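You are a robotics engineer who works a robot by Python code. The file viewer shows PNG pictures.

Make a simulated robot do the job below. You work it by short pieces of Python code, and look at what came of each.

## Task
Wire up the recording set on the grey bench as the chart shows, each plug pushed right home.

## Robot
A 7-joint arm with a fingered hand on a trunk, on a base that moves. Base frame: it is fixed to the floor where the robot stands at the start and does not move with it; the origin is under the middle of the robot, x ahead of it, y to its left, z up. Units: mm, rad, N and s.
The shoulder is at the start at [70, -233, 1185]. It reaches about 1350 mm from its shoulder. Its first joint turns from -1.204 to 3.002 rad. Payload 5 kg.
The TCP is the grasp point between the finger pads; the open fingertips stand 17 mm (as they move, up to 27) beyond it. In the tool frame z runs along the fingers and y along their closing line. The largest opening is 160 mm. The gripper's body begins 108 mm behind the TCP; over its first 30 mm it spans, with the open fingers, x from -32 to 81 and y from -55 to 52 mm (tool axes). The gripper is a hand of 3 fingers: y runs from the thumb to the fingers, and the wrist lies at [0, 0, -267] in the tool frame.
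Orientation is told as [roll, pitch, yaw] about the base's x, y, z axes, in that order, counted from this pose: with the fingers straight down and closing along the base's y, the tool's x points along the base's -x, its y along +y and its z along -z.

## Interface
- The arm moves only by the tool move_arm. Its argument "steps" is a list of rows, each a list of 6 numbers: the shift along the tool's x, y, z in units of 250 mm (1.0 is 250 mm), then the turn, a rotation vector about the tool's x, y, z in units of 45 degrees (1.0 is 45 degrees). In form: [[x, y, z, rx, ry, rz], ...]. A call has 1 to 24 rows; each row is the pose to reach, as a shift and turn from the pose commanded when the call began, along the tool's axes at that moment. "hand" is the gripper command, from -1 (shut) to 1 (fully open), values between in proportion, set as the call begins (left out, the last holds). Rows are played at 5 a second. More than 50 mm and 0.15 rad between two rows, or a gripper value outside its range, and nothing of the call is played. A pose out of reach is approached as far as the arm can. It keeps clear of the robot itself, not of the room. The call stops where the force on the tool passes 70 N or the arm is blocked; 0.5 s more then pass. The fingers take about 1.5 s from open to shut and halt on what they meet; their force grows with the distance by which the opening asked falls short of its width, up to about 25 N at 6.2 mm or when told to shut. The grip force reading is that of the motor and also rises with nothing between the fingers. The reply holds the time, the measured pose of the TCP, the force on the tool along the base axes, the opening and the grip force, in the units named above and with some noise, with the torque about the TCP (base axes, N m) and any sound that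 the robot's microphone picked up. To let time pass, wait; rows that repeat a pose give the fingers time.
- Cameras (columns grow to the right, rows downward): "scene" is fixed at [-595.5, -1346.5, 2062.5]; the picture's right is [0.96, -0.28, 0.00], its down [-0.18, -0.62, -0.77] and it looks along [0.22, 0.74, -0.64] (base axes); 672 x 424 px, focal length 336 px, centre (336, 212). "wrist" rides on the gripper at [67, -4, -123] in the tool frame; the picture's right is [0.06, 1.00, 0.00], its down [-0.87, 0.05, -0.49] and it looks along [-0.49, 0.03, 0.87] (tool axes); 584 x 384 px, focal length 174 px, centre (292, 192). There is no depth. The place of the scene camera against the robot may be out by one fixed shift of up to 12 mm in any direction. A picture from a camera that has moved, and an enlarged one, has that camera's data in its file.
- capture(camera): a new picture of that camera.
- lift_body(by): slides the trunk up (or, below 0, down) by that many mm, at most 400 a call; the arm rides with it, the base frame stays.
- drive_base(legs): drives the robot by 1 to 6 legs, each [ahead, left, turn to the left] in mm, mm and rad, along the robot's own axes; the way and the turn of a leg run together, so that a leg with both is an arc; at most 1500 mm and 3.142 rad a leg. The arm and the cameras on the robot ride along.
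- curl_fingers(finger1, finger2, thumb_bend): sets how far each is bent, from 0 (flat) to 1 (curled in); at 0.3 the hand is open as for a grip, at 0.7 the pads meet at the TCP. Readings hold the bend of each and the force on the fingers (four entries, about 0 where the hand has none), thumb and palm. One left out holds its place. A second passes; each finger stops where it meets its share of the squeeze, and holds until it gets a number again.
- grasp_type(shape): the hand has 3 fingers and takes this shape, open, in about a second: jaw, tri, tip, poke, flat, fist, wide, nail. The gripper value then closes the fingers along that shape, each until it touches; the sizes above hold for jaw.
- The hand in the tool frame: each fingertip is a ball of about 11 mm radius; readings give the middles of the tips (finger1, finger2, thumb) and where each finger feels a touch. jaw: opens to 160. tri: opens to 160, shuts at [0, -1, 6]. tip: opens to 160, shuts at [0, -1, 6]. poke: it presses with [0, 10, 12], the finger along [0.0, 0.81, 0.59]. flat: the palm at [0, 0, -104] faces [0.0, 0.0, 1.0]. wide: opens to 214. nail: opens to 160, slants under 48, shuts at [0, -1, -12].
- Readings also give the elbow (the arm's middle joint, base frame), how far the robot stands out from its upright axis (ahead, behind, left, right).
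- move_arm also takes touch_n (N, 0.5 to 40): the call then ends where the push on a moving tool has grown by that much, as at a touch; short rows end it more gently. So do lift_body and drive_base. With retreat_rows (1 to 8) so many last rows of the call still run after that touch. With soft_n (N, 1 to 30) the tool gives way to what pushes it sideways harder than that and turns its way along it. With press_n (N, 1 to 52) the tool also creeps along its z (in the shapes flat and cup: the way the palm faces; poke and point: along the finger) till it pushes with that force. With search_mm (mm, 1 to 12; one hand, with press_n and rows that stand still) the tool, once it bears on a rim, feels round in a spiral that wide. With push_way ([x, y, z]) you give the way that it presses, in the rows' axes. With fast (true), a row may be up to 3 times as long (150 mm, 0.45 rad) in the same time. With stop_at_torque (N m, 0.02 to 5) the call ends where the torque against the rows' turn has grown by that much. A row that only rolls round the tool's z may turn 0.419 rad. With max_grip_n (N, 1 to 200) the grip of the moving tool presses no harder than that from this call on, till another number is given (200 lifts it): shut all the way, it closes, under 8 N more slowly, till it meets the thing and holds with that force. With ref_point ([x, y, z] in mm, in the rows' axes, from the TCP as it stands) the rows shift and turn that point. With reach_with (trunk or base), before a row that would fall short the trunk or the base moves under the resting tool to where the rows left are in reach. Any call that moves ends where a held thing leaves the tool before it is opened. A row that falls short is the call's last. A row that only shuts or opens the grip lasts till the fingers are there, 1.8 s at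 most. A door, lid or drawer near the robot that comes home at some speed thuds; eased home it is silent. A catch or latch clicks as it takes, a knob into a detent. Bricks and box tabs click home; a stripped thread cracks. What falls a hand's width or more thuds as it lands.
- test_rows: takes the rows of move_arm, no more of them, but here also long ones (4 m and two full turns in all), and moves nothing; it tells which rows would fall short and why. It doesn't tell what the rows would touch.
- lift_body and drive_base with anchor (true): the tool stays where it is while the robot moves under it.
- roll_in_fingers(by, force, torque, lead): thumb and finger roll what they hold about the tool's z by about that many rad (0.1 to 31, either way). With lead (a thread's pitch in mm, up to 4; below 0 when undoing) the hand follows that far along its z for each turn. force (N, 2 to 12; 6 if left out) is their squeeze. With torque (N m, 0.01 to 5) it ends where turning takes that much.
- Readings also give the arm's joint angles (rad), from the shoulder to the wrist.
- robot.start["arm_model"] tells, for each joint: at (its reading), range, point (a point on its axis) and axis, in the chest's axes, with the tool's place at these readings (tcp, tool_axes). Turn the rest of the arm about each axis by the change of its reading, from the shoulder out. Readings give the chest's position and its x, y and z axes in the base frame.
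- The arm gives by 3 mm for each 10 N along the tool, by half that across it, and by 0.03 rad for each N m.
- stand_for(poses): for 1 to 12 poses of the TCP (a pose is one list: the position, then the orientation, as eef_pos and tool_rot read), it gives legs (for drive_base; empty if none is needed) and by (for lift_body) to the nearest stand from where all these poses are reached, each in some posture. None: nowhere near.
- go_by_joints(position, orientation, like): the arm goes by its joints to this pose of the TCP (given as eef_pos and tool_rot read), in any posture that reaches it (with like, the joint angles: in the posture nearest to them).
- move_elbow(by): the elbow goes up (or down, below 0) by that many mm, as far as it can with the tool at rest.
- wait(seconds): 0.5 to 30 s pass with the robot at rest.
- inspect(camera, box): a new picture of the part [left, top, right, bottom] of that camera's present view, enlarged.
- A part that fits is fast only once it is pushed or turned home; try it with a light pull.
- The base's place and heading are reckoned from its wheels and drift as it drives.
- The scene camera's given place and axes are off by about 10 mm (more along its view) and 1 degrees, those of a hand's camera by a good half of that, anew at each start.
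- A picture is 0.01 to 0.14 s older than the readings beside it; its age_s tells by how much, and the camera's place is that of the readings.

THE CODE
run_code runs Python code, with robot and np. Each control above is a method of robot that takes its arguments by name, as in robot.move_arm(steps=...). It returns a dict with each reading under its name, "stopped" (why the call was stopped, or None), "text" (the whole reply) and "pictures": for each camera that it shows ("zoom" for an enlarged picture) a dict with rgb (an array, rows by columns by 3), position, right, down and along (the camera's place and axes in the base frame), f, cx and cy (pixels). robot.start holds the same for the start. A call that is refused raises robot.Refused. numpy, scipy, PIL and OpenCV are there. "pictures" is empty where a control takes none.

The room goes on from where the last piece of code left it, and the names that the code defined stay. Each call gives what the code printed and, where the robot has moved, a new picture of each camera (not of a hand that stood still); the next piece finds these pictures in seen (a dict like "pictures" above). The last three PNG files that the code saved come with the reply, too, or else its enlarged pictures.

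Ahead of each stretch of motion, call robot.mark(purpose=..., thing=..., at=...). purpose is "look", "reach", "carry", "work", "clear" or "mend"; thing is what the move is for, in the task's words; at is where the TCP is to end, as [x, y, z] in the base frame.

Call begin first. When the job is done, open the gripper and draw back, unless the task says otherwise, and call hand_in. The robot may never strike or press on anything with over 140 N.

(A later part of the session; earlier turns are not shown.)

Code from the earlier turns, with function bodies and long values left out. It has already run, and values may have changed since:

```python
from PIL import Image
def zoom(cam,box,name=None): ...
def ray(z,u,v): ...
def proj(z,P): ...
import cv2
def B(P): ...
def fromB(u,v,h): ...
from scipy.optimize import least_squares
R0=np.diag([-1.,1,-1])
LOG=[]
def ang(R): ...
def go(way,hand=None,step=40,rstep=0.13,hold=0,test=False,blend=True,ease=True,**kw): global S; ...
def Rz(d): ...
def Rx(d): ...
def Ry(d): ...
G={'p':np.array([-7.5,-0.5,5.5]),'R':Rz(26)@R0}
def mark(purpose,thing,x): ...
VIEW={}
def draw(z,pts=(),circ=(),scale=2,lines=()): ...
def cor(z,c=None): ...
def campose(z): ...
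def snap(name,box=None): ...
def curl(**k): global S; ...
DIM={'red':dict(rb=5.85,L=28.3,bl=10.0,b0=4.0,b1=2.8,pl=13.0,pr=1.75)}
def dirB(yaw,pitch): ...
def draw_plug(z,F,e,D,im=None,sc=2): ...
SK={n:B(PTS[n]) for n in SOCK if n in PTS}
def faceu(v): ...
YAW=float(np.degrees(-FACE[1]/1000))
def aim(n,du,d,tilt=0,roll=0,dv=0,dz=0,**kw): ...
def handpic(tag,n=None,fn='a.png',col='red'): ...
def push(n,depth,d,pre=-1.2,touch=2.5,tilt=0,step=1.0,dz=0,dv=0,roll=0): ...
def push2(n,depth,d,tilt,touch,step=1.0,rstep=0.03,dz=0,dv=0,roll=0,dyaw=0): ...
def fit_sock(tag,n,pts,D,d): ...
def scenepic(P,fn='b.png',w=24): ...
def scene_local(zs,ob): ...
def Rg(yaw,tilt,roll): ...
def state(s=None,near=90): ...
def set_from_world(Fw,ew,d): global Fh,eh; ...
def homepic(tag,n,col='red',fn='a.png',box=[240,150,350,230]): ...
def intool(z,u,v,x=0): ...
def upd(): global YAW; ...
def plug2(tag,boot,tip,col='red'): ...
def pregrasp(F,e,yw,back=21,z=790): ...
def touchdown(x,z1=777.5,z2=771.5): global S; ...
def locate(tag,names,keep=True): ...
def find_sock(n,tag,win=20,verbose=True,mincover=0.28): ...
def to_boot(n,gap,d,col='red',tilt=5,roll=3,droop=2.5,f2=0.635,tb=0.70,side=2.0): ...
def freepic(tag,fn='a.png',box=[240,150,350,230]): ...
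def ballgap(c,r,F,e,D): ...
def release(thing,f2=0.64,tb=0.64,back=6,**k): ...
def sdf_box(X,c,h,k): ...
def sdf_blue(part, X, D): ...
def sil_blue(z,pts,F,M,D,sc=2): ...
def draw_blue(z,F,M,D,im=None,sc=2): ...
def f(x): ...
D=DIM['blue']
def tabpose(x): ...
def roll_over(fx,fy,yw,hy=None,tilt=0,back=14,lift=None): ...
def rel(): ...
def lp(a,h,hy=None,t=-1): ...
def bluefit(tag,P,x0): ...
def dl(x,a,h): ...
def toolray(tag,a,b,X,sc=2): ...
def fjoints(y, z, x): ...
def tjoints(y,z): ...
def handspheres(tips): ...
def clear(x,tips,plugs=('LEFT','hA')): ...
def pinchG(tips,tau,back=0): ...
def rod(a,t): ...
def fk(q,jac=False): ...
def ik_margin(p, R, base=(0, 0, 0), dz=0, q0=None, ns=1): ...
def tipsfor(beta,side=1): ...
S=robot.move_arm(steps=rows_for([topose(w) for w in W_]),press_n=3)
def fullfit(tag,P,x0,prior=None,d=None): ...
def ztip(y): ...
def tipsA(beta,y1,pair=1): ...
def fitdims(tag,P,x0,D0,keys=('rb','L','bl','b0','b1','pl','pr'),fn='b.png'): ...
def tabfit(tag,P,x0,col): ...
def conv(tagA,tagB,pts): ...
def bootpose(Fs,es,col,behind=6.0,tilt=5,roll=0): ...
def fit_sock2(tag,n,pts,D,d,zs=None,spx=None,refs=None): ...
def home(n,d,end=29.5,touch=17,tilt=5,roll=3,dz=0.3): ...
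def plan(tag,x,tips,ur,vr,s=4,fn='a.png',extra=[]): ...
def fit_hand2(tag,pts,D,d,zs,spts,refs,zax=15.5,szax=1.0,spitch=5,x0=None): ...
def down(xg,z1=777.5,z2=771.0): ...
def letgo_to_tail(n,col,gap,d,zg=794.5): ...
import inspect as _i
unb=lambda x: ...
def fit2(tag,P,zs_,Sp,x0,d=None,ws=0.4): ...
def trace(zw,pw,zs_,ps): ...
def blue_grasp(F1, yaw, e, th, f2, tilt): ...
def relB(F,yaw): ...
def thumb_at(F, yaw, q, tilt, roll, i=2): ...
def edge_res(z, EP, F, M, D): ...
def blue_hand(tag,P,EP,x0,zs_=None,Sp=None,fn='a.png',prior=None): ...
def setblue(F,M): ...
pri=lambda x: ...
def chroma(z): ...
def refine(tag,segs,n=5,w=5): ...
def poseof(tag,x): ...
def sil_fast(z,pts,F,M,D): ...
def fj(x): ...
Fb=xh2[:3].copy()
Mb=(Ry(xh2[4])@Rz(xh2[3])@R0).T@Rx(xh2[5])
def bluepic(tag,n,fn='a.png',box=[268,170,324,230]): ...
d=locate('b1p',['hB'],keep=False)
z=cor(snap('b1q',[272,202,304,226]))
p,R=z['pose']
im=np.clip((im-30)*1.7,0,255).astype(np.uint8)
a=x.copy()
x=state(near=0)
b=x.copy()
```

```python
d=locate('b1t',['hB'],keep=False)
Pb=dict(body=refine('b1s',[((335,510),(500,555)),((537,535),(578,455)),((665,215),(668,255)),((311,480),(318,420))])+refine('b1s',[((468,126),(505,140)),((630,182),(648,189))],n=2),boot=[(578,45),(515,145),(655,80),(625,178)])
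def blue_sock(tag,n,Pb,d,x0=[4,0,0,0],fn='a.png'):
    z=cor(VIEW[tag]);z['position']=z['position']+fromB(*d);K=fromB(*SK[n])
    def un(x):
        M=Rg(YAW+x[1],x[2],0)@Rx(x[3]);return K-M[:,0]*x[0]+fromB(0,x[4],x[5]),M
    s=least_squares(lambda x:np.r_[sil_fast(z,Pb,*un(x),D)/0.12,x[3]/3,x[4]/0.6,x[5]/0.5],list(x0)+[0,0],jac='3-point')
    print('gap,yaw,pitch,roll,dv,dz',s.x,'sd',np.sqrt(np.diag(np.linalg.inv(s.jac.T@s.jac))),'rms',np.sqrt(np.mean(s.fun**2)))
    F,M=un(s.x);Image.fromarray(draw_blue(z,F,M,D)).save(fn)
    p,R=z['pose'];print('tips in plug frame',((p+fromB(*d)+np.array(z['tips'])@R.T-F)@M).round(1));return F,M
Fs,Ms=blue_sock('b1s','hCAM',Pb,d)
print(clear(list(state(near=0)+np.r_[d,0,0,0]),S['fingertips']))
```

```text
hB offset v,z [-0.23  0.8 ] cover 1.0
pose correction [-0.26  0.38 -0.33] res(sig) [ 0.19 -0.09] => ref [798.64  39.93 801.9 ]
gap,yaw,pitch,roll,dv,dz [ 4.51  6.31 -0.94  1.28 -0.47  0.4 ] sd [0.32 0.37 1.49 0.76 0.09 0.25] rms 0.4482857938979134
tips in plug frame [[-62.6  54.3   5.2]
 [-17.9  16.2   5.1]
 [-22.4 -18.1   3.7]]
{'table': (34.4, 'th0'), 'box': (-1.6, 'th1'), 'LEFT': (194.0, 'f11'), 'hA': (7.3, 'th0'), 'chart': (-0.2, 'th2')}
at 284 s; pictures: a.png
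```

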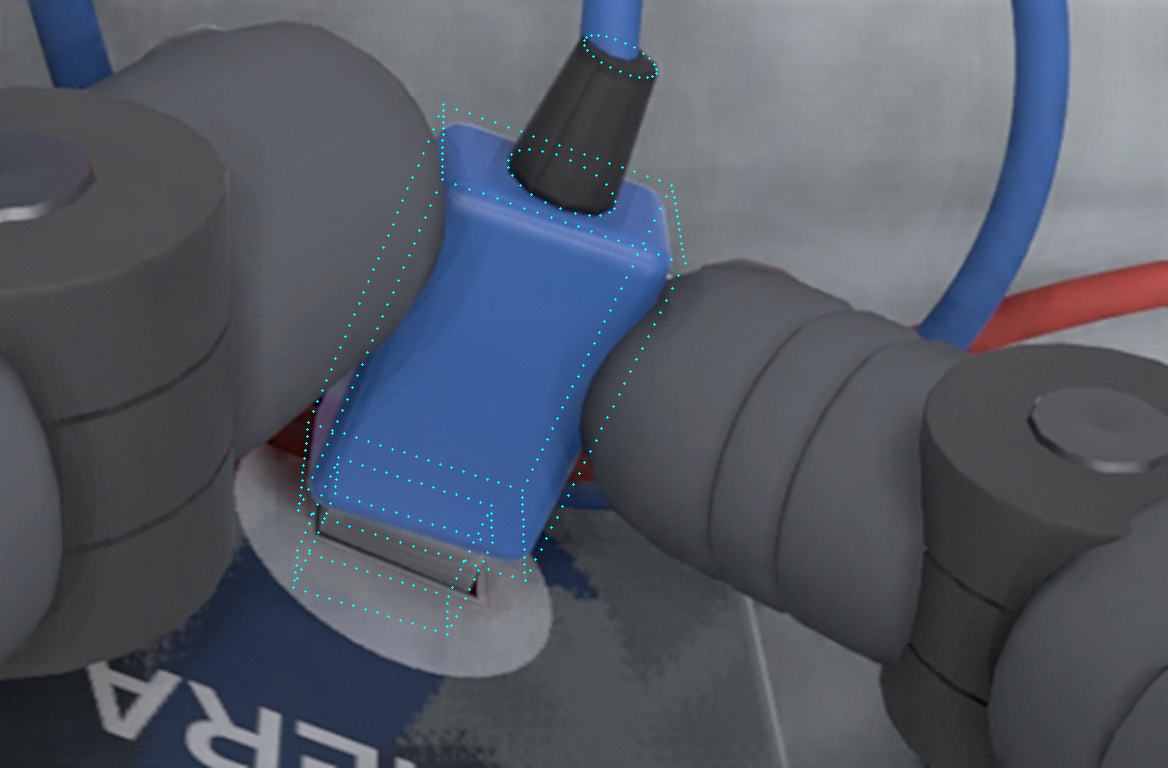

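```python
t=np.array(S['fingertips']);G['p']=(t[1]+t[2])/2
x=state(near=0);print(x);k=SK['hCAM']-d
a=[x[0]-1.0,k[1]-0.6,x[2]-0.3,YAW-3,9,0]
print(clear([a[0]+5.5+d[0]]+a[1:],S['fingertips']))
go([a],step=1.5,rstep=0.05,ease=False,hold=1)
curl(finger2=0.725,thumb_bend=0.695)
bluepic('b1u','hCAM')
```

```text
[771.01  34.14 806.71   0.35   0.17  -0.3 ]
{'table': (32.0, 'f10'), 'box': (2.3, 'th1'), 'LEFT': (186.4, 'f10'), 'hA': (10.1, 'th0'), 'chart': (4.5, 'th1')}
t 285.1 | state [770.43  36.24 805.1   -2.68   8.67   0.4 ] | F [-1.74 -0.47  0.5 ] T [-0.03  0.03 -0.05] | ff [0.0, 6.1, 0.0, 0.0, 7.5, 0.0] tips [[15.0, 61.1, 6.6], [-15.2, 12.4, 5.4], [-0.7, -20.5, 5.0]] bend [0.45, 0.7, 0.67]
   > touch: [-, [-12.2, 4.2, 6.5], [-2.1, -10.9, 4.9]]
t 286.4 | state [769.85  36.68 805.32  -2.71   8.59   0.29] | F [-3.1  -0.81 -0.5 ] T [-0.02  0.05  0.01] | ff [0.0, 8.1, 0.1, 0.1, 8.8, 0.0] tips [[15.0, 61.1, 6.6], [-15.2, 12.4, 5.4], [-0.1, -19.2, 7.1]] bend [0.45, 0.69, 0.67]
   > mean force: [-3.58, -2.15, 1.01]
   > touch: [-, [-12.0, 5.1, 6.1], [-3.7, -10.0, 5.8]]
at 287 s; pictures: scene, wrist, a.png
```

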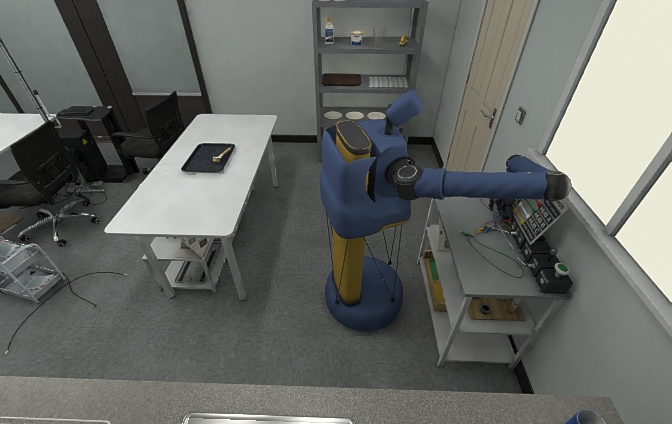

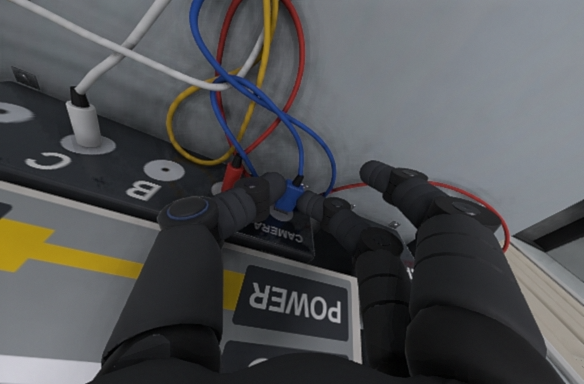

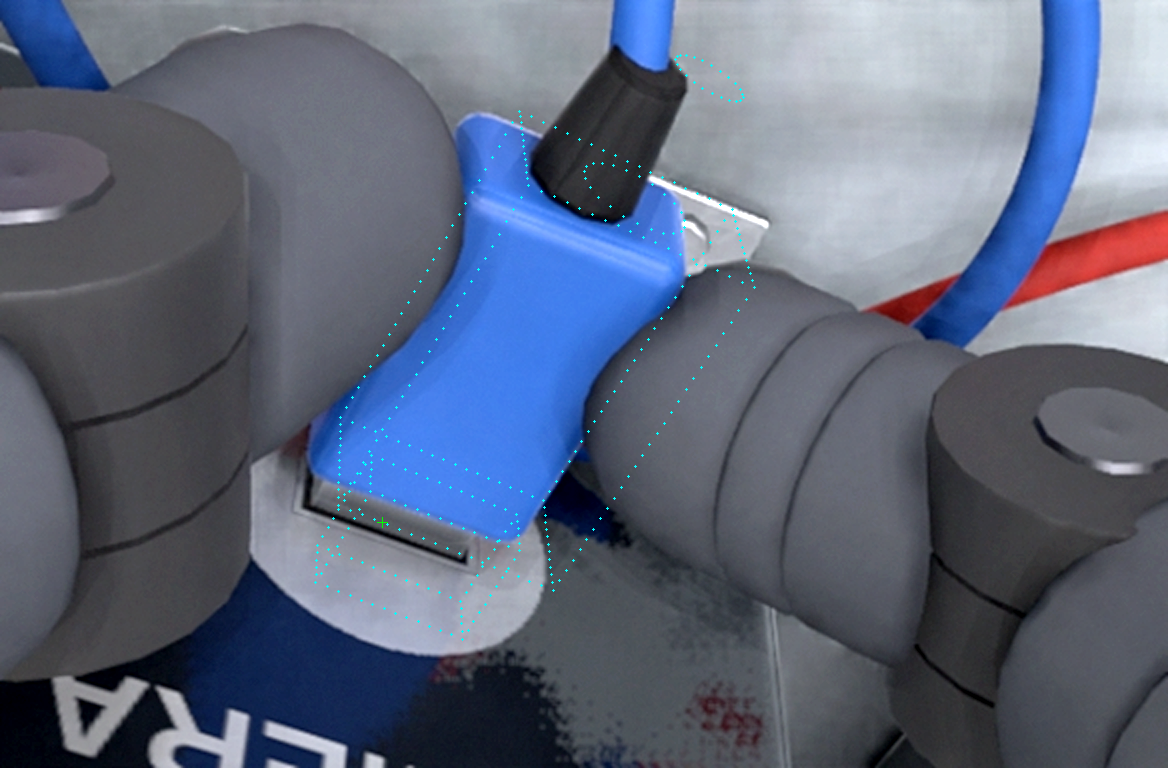

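```python
x=state(near=0);b=x.copy();b[:3]+=[8.0,0.3,0.0]
go([b],step=1.3,ease=False,blend=False,touch_n=13)
print(S['text'][-300:])
bluepic('b1v','hCAM')
```

```text
t 288.5 | state [773.64  35.03 804.73  -2.83   8.51   0.34] | F [-4.5  -4.54  1.1 ] T [-0.03  0.02 -0.07] | ff [0.1, 15.7, 0.1, 0.0, 21.2, 0.0] tips [[15.0, 61.1, 6.6], [-15.0, 16.5, 6.9], [0.3, -13.0, 5.4]] bend [0.45, 0.67, 0.7]
   > touch: [-, [-12.3, 10.0, 5.6], [-4.3, -6.0, 6.5]]
   > stopped in row 7: the force on the tool changed by as much as was asked; the commanded pose now lies on the row's line, as far along as the tool got
ut: [764.0, 280.0, 280.0, 667.0]
chest position: [4.4, -5.6, 1190.0]
chest axes: [[1.0, 0.0001, -0.004], [-0.0001, 1.0, 0.0042], [0.004, -0.0042, 1.0]]
stopped in row 7: the force on the tool changed by as much as was asked; the commanded pose now lies on the row's line, as far along as the tool got
at 289 s; pictures: scene, wrist, a.png
```

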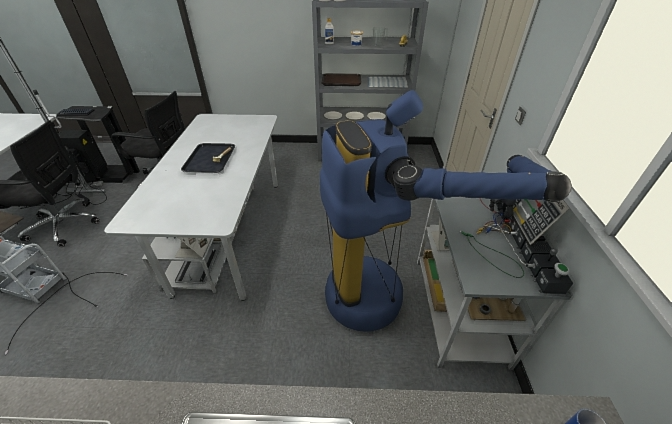

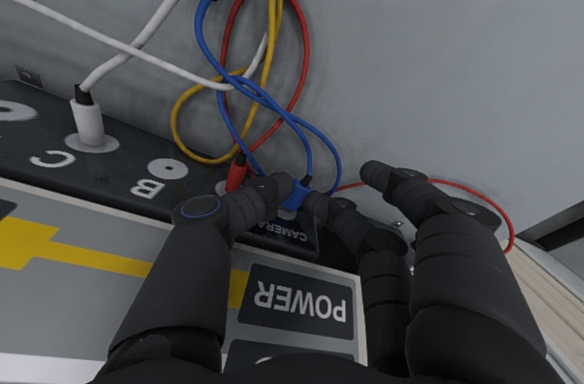

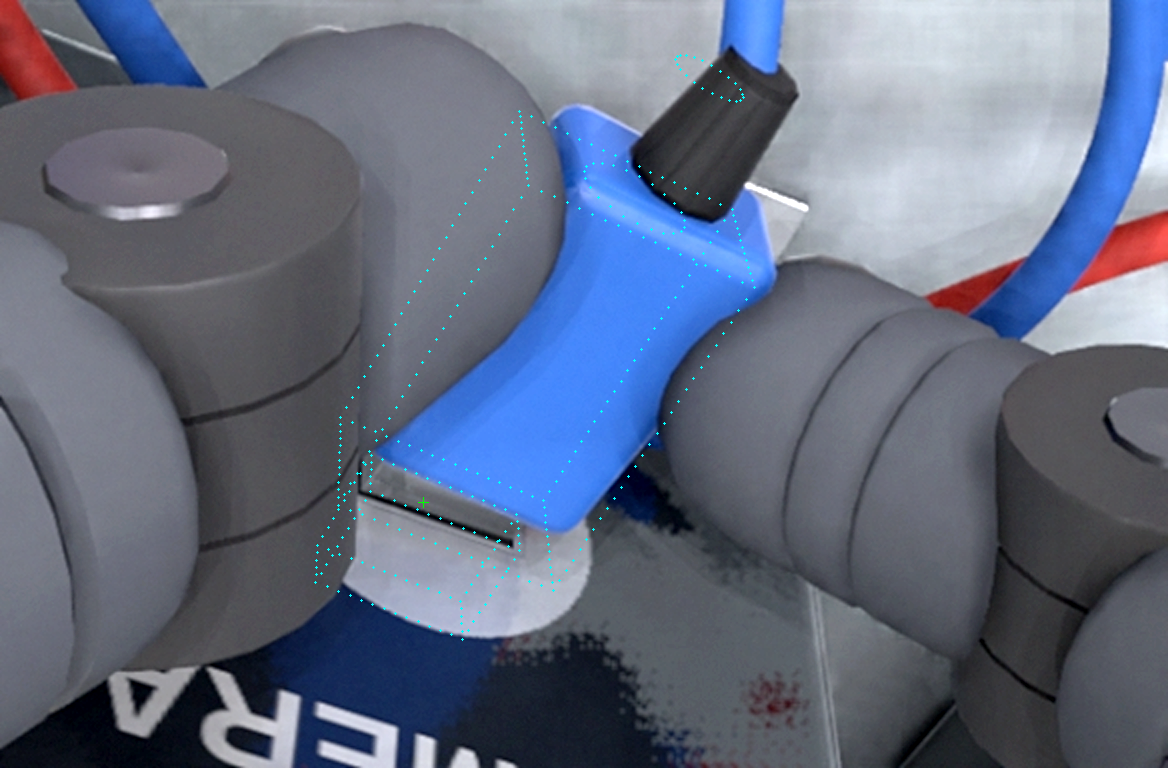

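```python
d=locate('b1w',['hB'],keep=False)
Pb=dict(body=refine('b1v',[((400,463),(540,527)),((590,516),(650,440)),((763,215),(772,255))])+refine('b1v',[((590,108),(630,130)),((553,122),(560,112))],n=2),boot=[(725,55),(638,145),(795,100),(745,183)])
Fs,Ms=blue_sock('b1v','hCAM',Pb,d)
c=proj(robot.start['pictures']['scene'],fromB(780,25,800))
zs=zoom('scene',[int(c[0]-10),int(c[1]-8),int(c[0]+10),int(c[1]+6)]);Image.fromarray(draw(zs)).save('b.png')
```

```text
hB offset v,z [ 0.17 -0.53] cover 1.0
pose correction [ 0.17 -0.26  0.28] res(sig) [-0.14  0.09] => ref [773.81  34.77 805.  ]
gap,yaw,pitch,roll,dv,dz [ 4.12 -6.45  2.65 -1.23  0.11  0.03] sd [0.33 0.46 1.21 1.1  0.18 0.27] rms 0.4549315770186674
tips in plug frame [[-67.4  40.9   4.2]
 [-19.7  16.1   5.3]
 [-19.  -17.1   3.7]]
at 289 s; pictures: a.png, b.png
```

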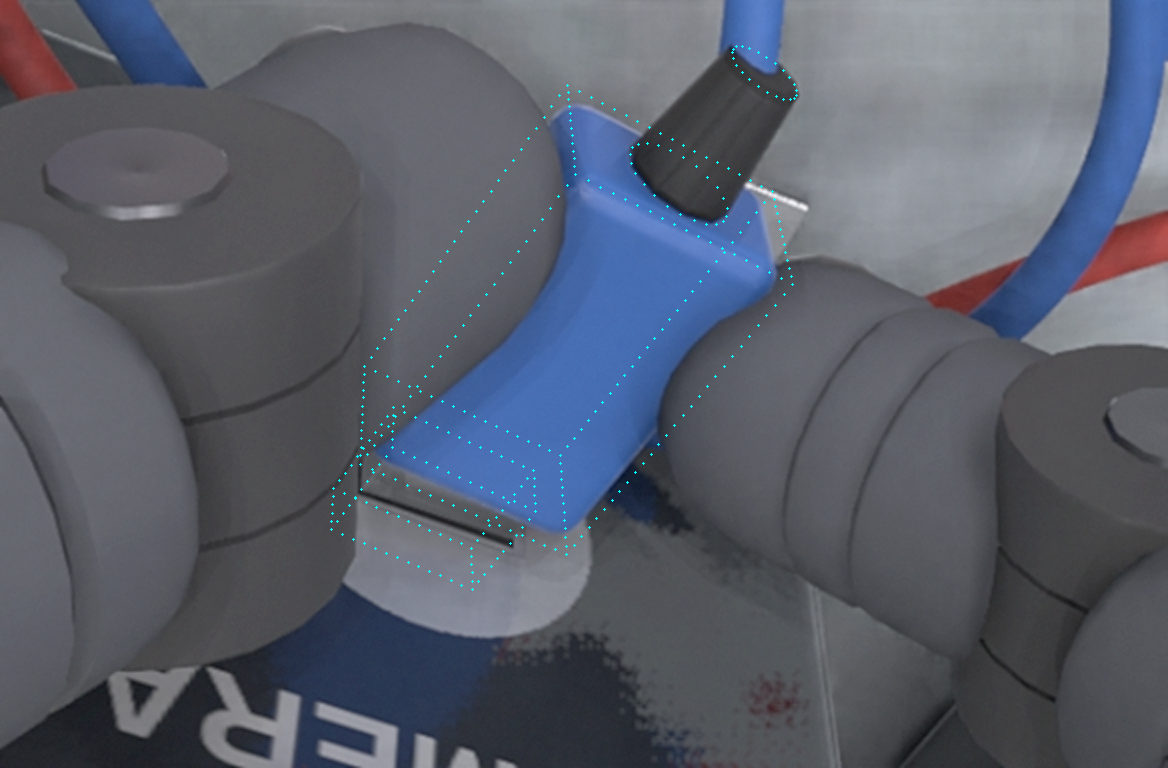

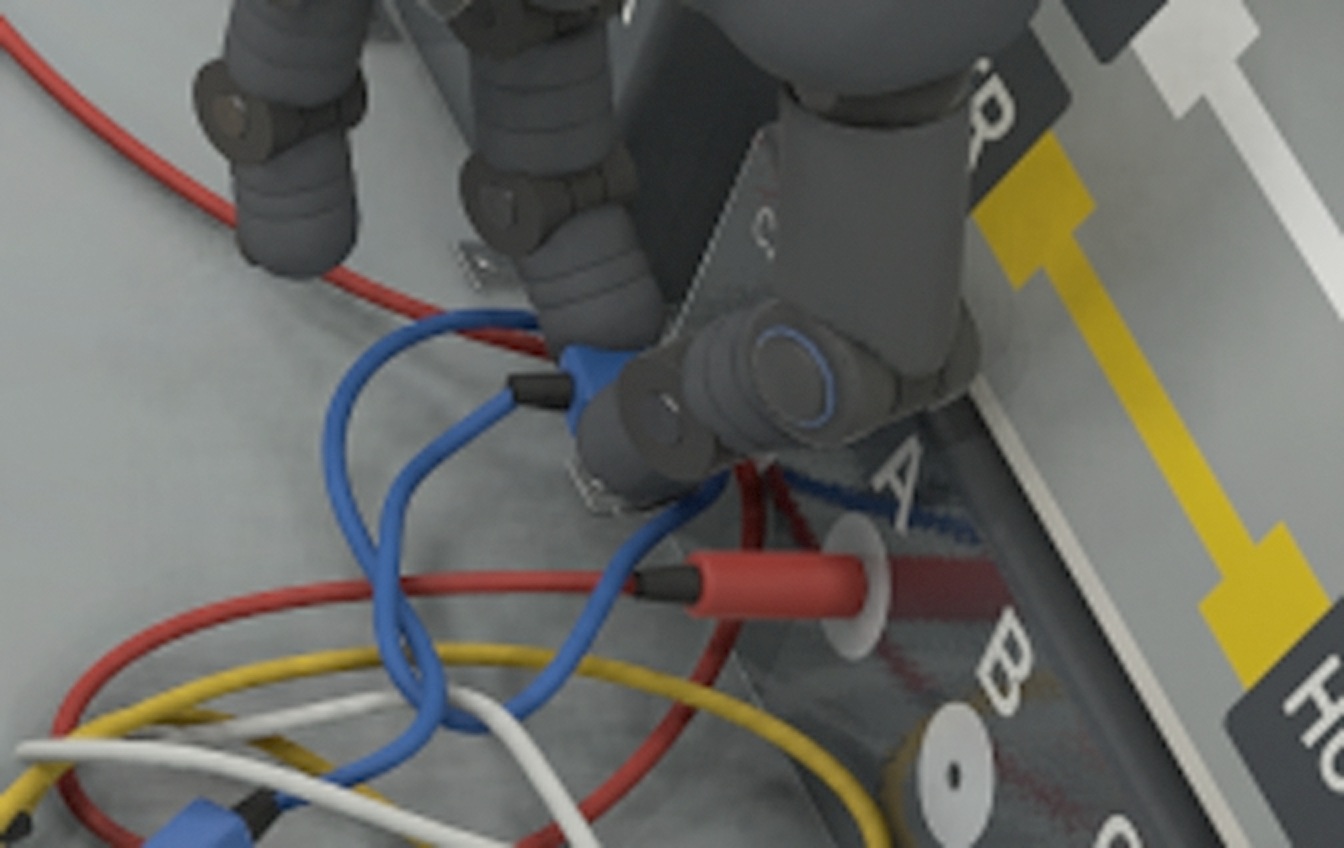

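```python
zl=scene_local(zs,{'hB':(954,776),'hA':(853,587)})
def mirror_pt(zl,a,b,uf=795.1):
    # cord point a and its mirror image b in the hub face
    o,da=ray(zl,a[0]/2,a[1]/2);o,db=ray(zl,b[0]/2,b[1]/2);o=B(o);da=B(da);db=B(db)
    o2=o.copy();o2[0]=2*uf-o[0];db[0]*=-1
    t=np.linalg.lstsq(np.array([da,-db]).T,o2-o,rcond=None)[0];return (o+da*t[0]).round(1),np.linalg.norm(o+da*t[0]-o2-db*t[1]).round(1)
print('red',mirror_pt(zl,(747,468),(774,469)),mirror_pt(zl,(754,500),(787,501)),mirror_pt(zl,(752,540),(808,541)))
print('blue',mirror_pt(zl,(718,482),(795,483)),mirror_pt(zl,(660,523),(920,525)))
o,dd=ray(zl,747/2,468/2)
for u in(790,792,793,794):print(B(o+dd*(u-B(o)[0])/B(dd)[0]).round(1))
```

```text
red (array([792.7,  26.9, 795.5]), np.float64(0.1)) (array([792.2,  20.2, 793.7]), np.float64(0.1)) (array([790.1,  12.7, 790.6]), np.float64(0.0))
blue (array([788.2,  26.2, 792.6]), np.float64(0.1)) (array([772.1,  11.7, 795. ]), np.float64(0.6))
[790.   22.6 799.1]
[792.   25.8 796.4]
[793.   27.4 795.1]
[794.   28.9 793.7]
at 289 s; pictures: none, as the robot has not moved
```

```python
x=state(near=0)
mark('mend','blue plug',[700,150,835,15,5,0])
a=x.copy();a[0]-=1.5;a[1]-=2;b=a.copy();b[0]-=9
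go([a,b],step=3,ease=False,blend=False)
go([[750,42,828,0,6,0],[725,90,838,8,4,0],[700,150,835,15,3,0]],step=16,hold=2)
zs=scenepic([715,10,785],'b.png',w=32)
```

```text
t 289.7 | state [763.84  34.94 805.75  -2.62   8.65   0.37] | F [-0.41 -0.03 -0.2 ] T [-0.03 -0.03  0.03] | ff [0.1, 15.9, 0.1, 0.0, 16.3, 0.1] tips [[15.0, 61.1, 6.6], [-15.0, 16.5, 6.9], [0.3, -13.0, 5.4]] bend [0.45, 0.67, 0.7]
   > touch: [-, [-12.1, 10.2, 6.0], [-4.3, -5.2, 5.8]]
t 292.4 | state [699.56 150.2  835.26  14.94   3.11  -0.08] | F [-0.44 -0.25  0.3 ] T [ 0.02 -0.02  0.04] | ff [0.0, 14.2, 0.0, 0.1, 15.1, 0.0] tips [[15.0, 61.1, 6.6], [-15.3, 16.3, 6.0], [0.3, -13.0, 5.4]] bend [0.45, 0.67, 0.7]
   > mean force: [0.37, -0.61, 0.13]
   > touch: [-, [-12.5, 10.4, 7.7], [-3.7, -4.9, 5.8]]
at 293 s; pictures: scene, wrist, b.png
```

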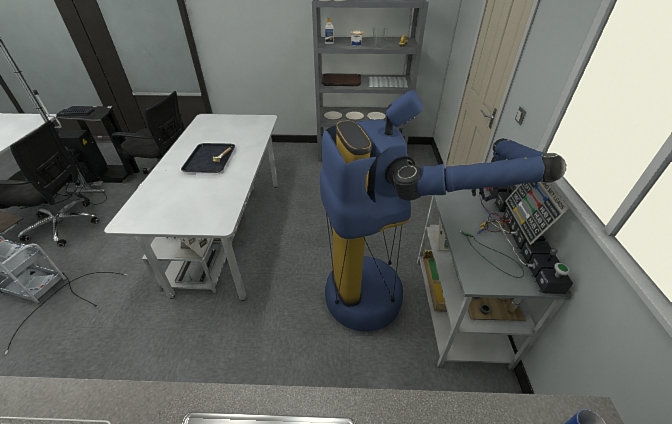

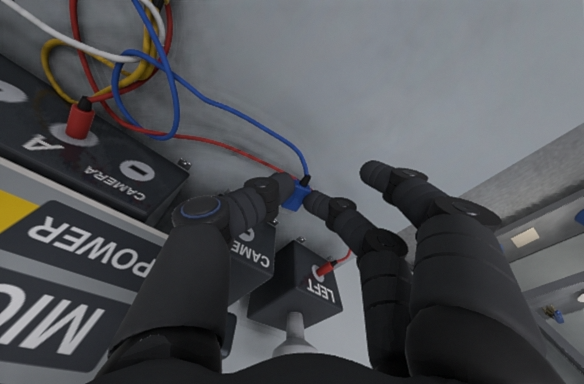

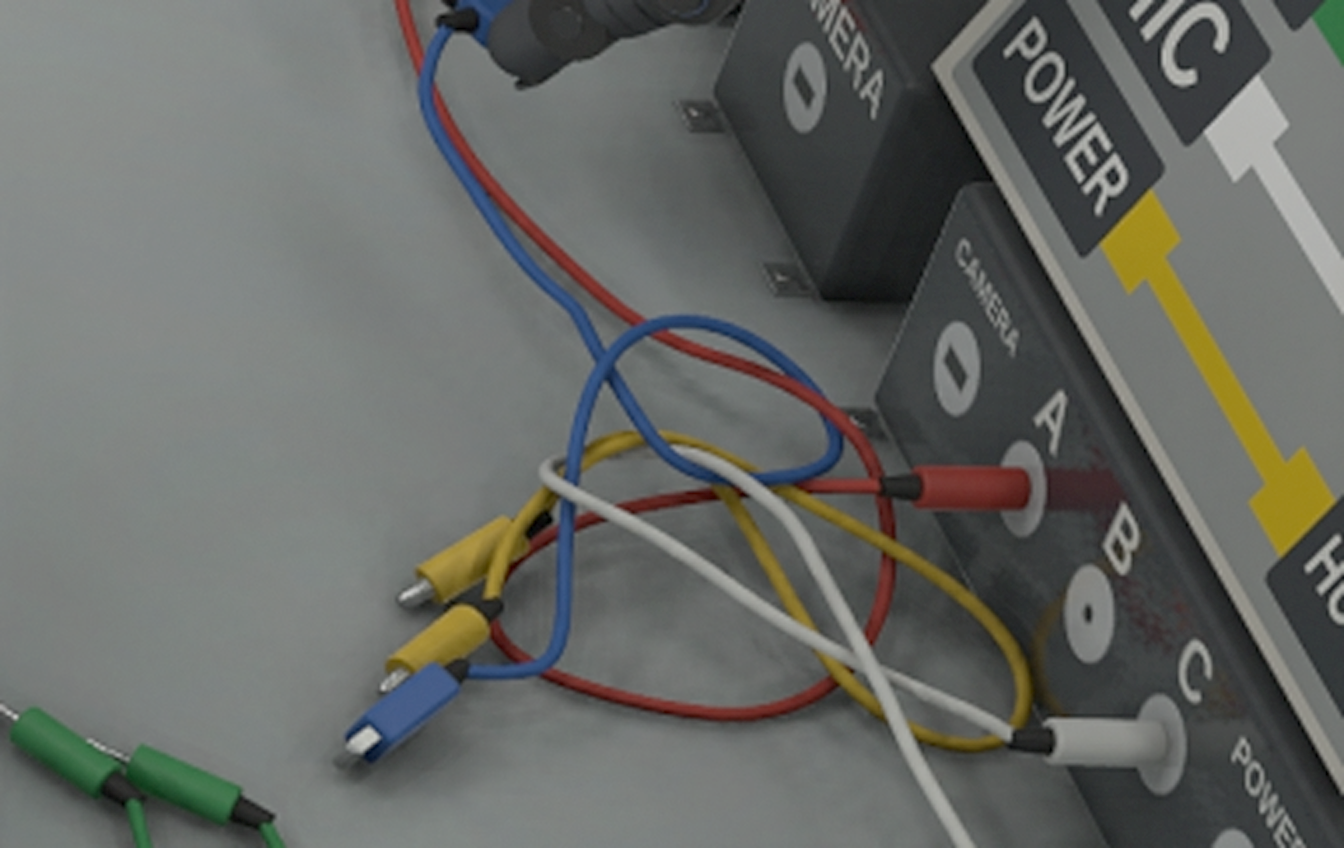

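```python
bluepic('b1x','hCAM',fn='c.png')
p,R=VIEW['b1v']['pose'];Fb=R.T@(Fs-fromB(*d)-p);Mb=R.T@Ms
bluepic('b1x','hCAM',fn='c.png')
```

```text
at 294 s; pictures: c.png
```

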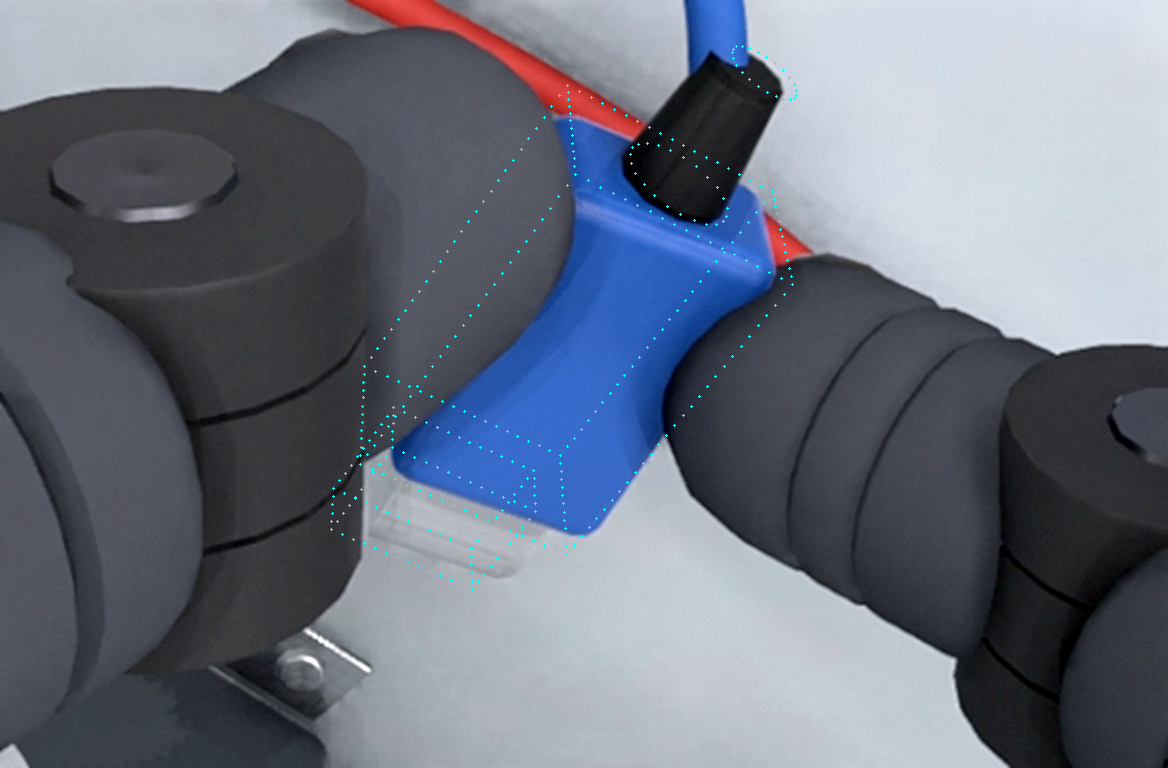

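```python
def blue_in_hand(tag,Pb,x0,zc=9.7,sz=0.7,fn='a.png'):
    z=cor(VIEW[tag]);p,R=z['pose']
    def un(x): return x[:3],(Ry(x[4])@Rz(x[3])@R0).T@Rx(x[5])
    def f(x):
        F,M=un(x);return np.r_[sil_fast(z,Pb,p+R@F,R@M,D)/0.1,((F-20*M[:,0])[2]-zc)/sz,x[5]/4]
    s=least_squares(f,x0,jac='3-point',x_scale=[1,1,1,2,2,2]);F,M=un(s.x)
    print(s.x,'sd',np.sqrt(np.diag(np.linalg.inv(s.jac.T@s.jac))),'rms',np.sqrt(np.mean(s.fun**2)))
    print('tips in plug frame',((np.array(z['tips'])-F)@M).round(1))
    Image.fromarray(draw_blue(z,p+R@F,R@M,D)).save(fn);return s.x,F,M
Pb=dict(body=refine('b1x',[((420,480),(565,532)),((608,517),(658,445)),((761,210),(771,255))])+refine('b1x',[((585,119),(630,136)),((392,448),(392,460))],n=2),boot=[(703,60),(628,148),(781,100),(742,183)])
xh3,Fb,Mb=blue_in_hand('b1x',Pb,[-26,-8,12,27,-6,-2],fn='c.png')
setblue(Fb,Mb);k=SK['hCAM']
mark('carry','blue plug',[k[0]-8,k[1],k[2],0,0,0])
print(state(near=0),clear([k[0]+8.5,k[1],k[2],YAW,0,0],S['fingertips']))
go([[735,85,825,5,0,0],[k[0]-28,k[1]+2,k[2]+6,YAW,0,0],[k[0]-8,k[1],k[2]+0.3,YAW,0,0]],step=20,hold=3)
d=locate('b1y',['hCAM','hB'],keep=False)
bluepic('b1z','hCAM')
zs=scenepic([735,10,785],'b.png',w=24)
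```

```text
[-25.    -5.8   12.76  24.43  -6.2   -6.63] sd [0.24 0.06 0.29 0.25 0.73 0.83] rms 0.8529725934759971
tips in plug frame [[-64.4  44.2   4.3]
 [-18.6  15.4   6.6]
 [-20.7 -17.5   3.1]]
G tip [-33.15  -9.5   13.73]
[722.41 164.07 828.48  16.44  -4.29  -3.34] {'table': (33.4, 'th0'), 'box': (-1.4, 'th1'), 'LEFT': (196.4, 'f11'), 'hA': (8.4, 'th0'), 'chart': (0.7, 'th1')}
t 296.8 | state [787.66  39.01 800.64   0.43   0.02   0.16] | F [-0.7   0.19  0.3 ] T [ 0.01  0.03 -0.03] | ff [0.0, 15.6, 0.0, 0.0, 15.4, 0.0] tips [[15.0, 61.1, 6.6], [-15.3, 16.3, 6.0], [0.3, -13.0, 5.4]] bend [0.45, 0.67, 0.7]
   > mean force: [-0.79, 0.43, -0.03]
   > touch: [-, [-12.2, 9.2, 6.7], [-4.2, -3.0, 6.4]]
   hCAM offset v,z [ 0.42 -0.68] cover 0.58
   hB offset v,z [ 0.21 -0.73] cover 1.0
pose correction [ 0.26 -0.3   0.39] res(sig) [ 0.01  0.03 -0.17  0.12] => ref [787.92  38.71 801.03]
at 298 s; pictures: scene, wrist, c.png, a.png, b.png
```

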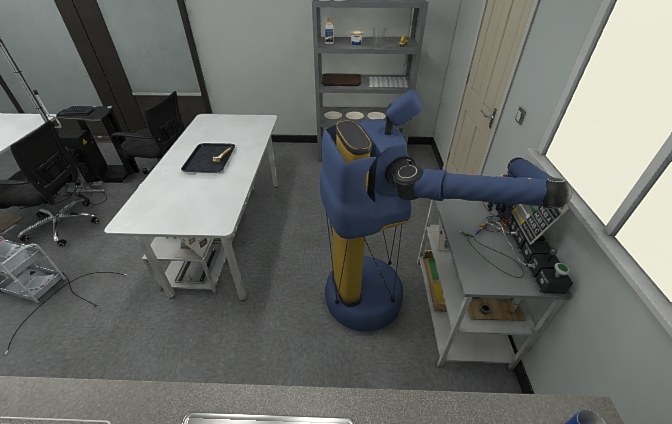

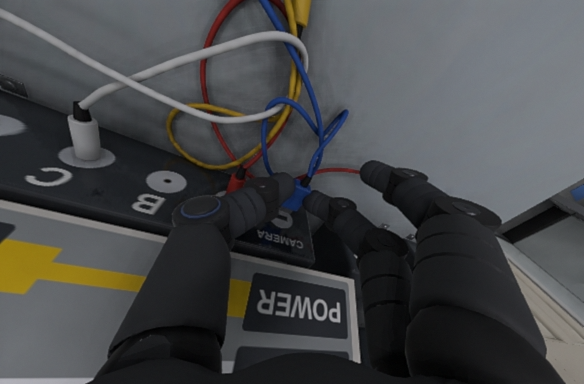

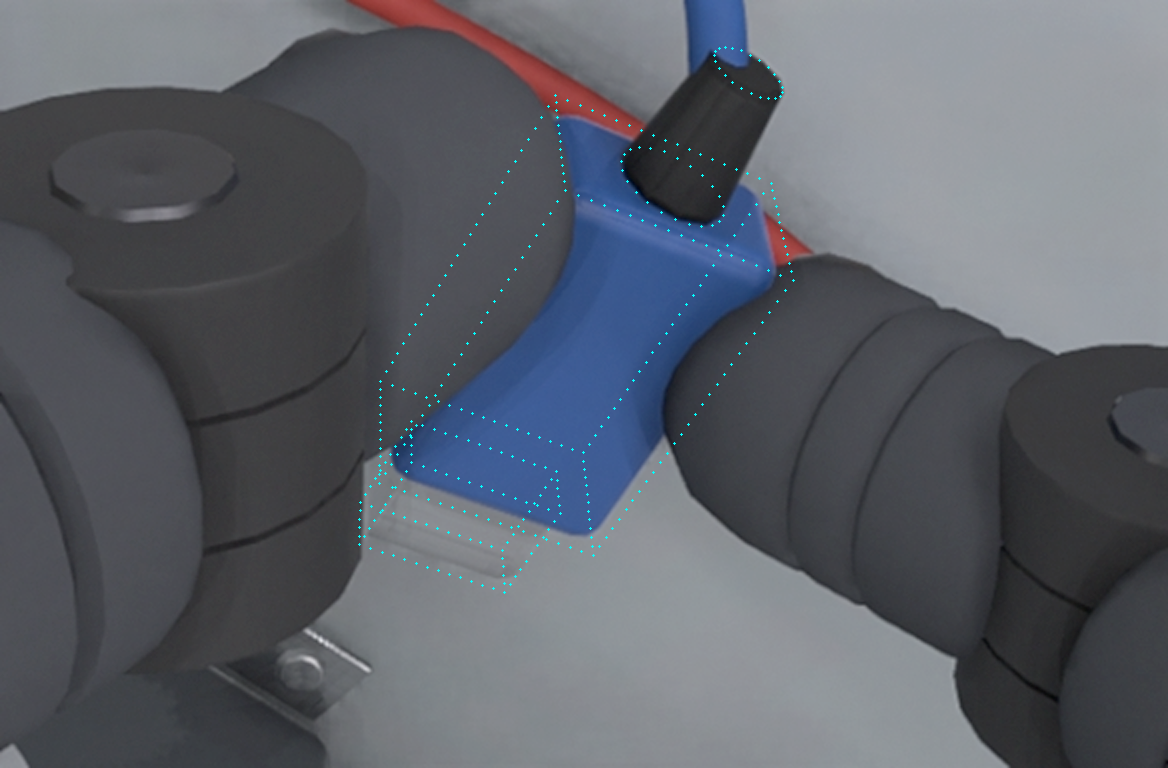

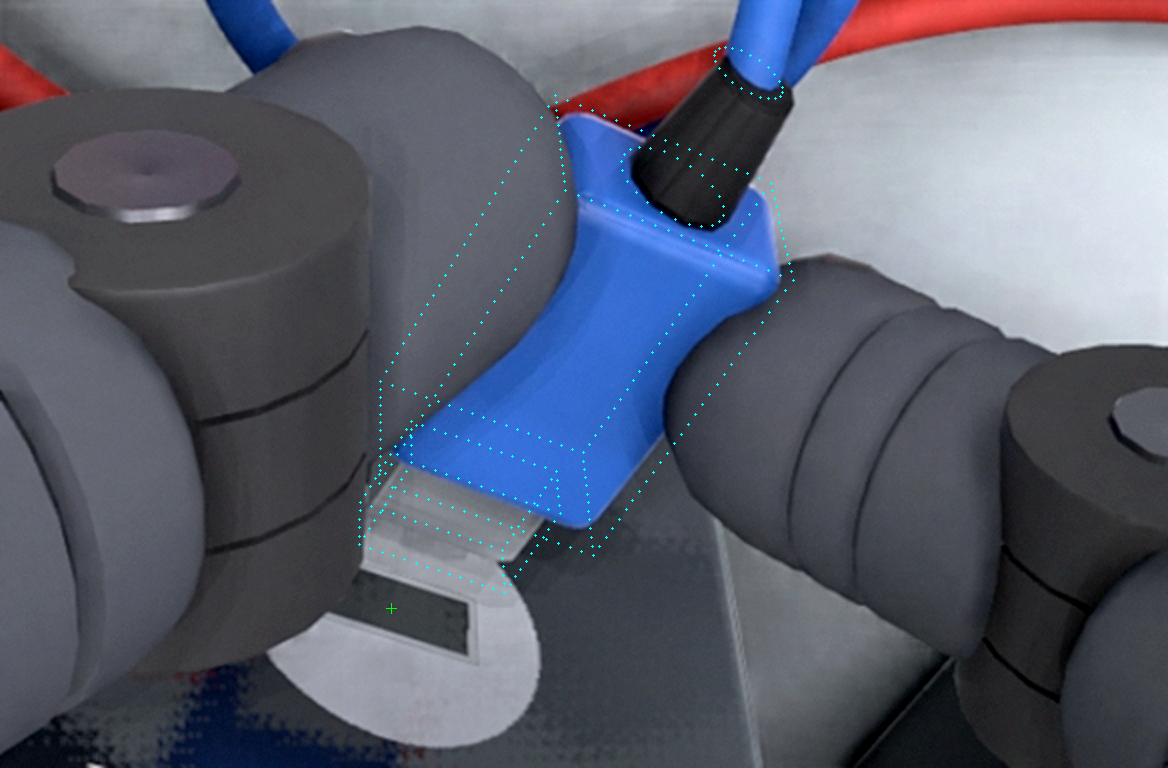

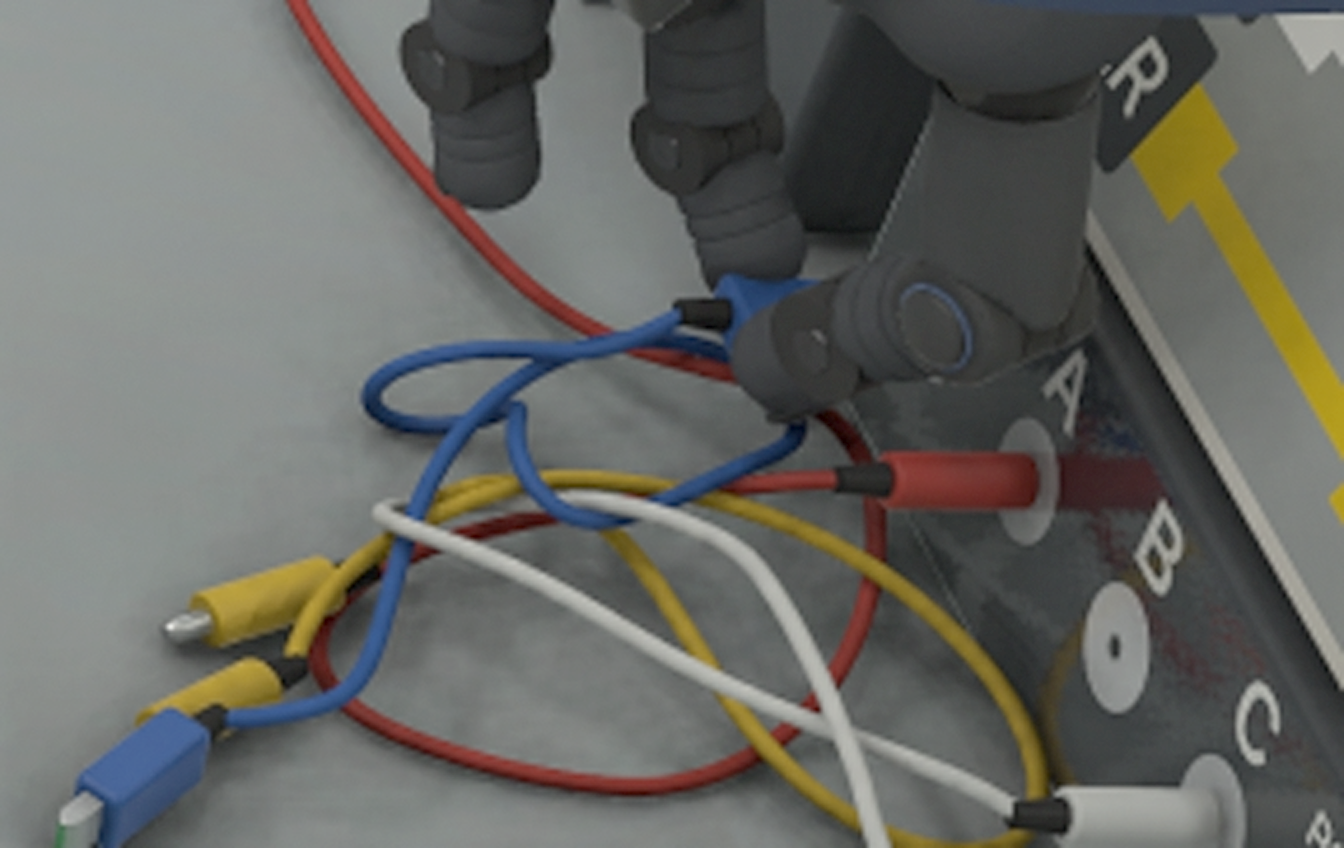

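```python
Pb=dict(body=refine('b1z',[((420,467),(560,524)),((600,511),(655,448)),((767,210),(777,260))])+refine('b1z',[((595,116),(635,133)),((562,122),(568,116))],n=2),boot=[(718,65),(638,150),(792,105),(752,187)])
xh4,Fb,Mb=blue_in_hand('b1z',Pb,xh3)
c=proj(robot.start['pictures']['scene'],fromB(765,15,803))
zs=zoom('scene',[int(c[0]-12),int(c[1]-9),int(c[0]+12),int(c[1]+7)])
p,R=VIEW['b1z']['pose']
im=draw_blue(zs,p+R@Fb+fromB(*d),R@Mb,D);im=draw_plug(zs,fromB(*SK['hA']),dirB(YAW,0),DIM['red'],im=im)
Image.fromarray(im).save('b.png')
for nm,Q in (('blue boot end',p+R@(Fb-Mb[:,0]*37.8)+fromB(*d)),('blue boot base',p+R@(Fb-Mb[:,0]*27.9)+fromB(*d)),('red boot end',fromB(*SK['hA'])-dirB(YAW,0)*38.4),('red base',fromB(*SK['hA'])-dirB(YAW,0)*28.4),('hB',fromB(*SK['hB']))):
    print(nm,(proj(zs,Q)*2).round(1))
setblue(Fb,Mb);print(state(near=0)+np.r_[d,0,0,0])
```

```text
[-24.28  -5.84  13.53  25.62 -10.14  -5.06] sd [0.29 0.07 0.35 0.23 0.75 0.87] rms 0.7382040280360755
tips in plug frame [[-64.6  43.6  -0.7]
 [-18.7  15.6   5.7]
 [-20.2 -17.4   3.1]]
blue boot end [492. 371.]
blue boot base [546.2 375.2]
red boot end [677.2 563.4]
red base [734.3 564.5]
hB [1003.   759.7]
G tip [-32.27  -9.67  15.11]
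[787.35  38.35 799.52  -0.4   -4.03   1.87]
at 298 s; pictures: a.png, b.png
```

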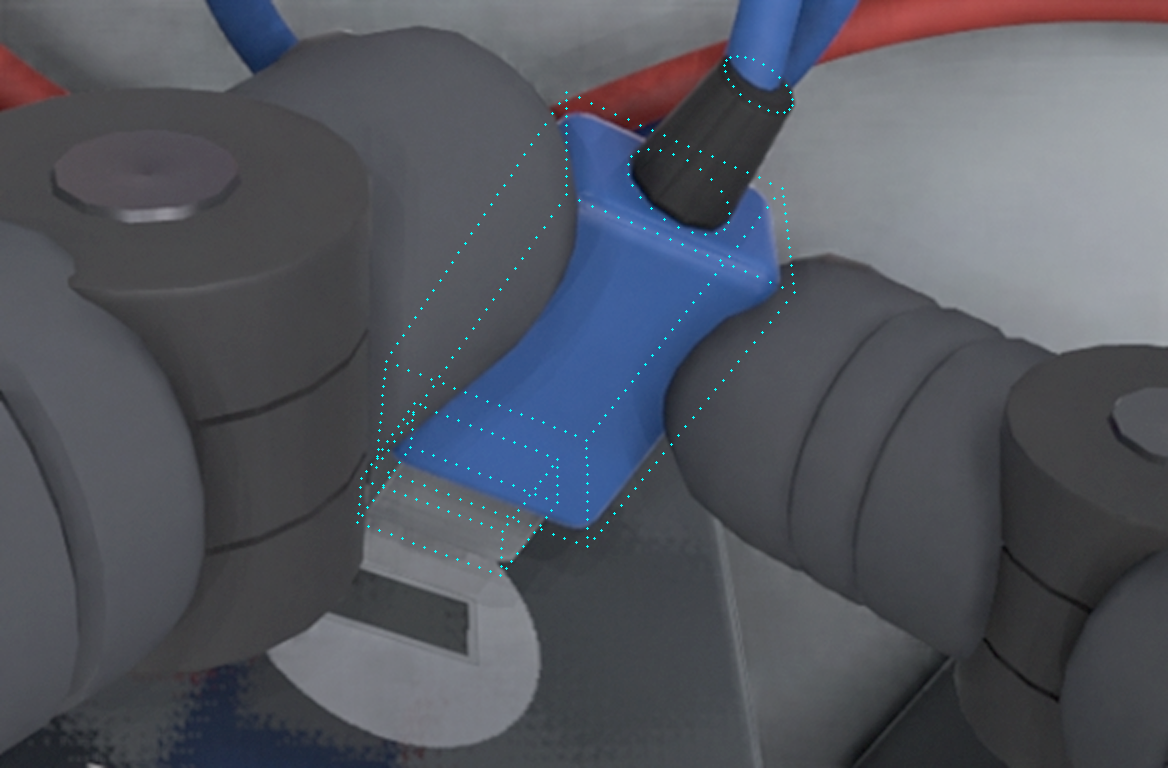

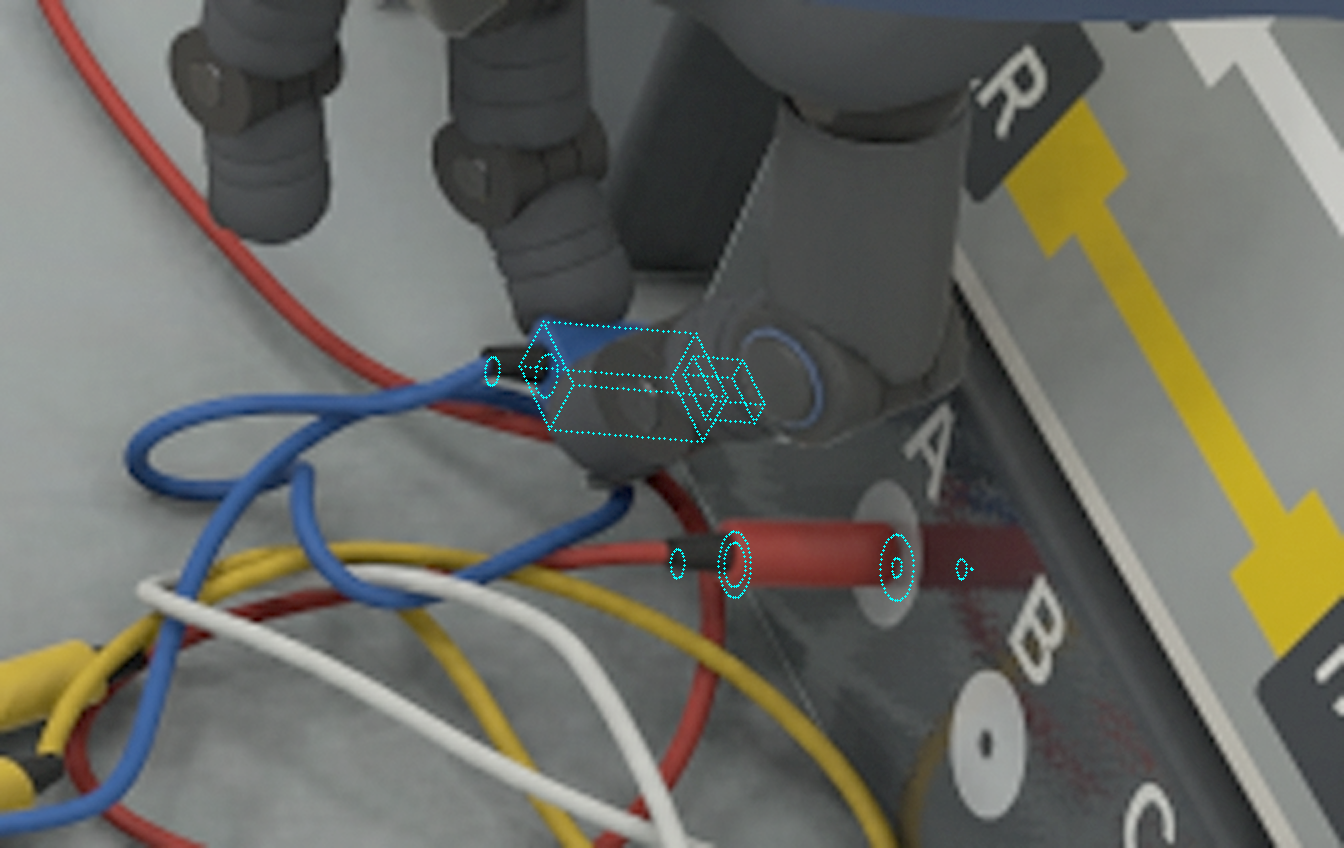

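```python
mark('work','blue plug',[k[0]+8,k[1],k[2],0,0,0])
aim('hCAM',-1.5,d,step=3,rstep=0.06,hold=2,dz=0.6,dv=-0.2)
d=locate('b1aa',['hB'],keep=False)
bluepic('b1ab','hCAM',box=[272,196,312,226])
```

```text
t 298.8 | state [793.21  38.85 801.53   0.04  -0.33   0.14] | F [-1.01  0.19  0.7 ] T [ 0.    0.   -0.03] | ff [0.0, 15.6, 0.1, 0.1, 15.5, 0.0] tips [[15.0, 61.1, 6.6], [-15.3, 16.3, 6.0], [0.3, -13.0, 5.4]] bend [0.45, 0.67, 0.7]
   > mean force: [-0.25, 0.06, 0.27]
   > touch: [-, [-12.5, 9.8, 6.9], [-4.1, -4.8, 5.9]]
   hB offset v,z [0.03 0.05] cover 1.0
pose correction [-0.03 -0.02 -0.02] res(sig) [-0.   -0.02] => ref [793.18  38.83 801.51]
at 299 s; pictures: scene, wrist, a.png
```

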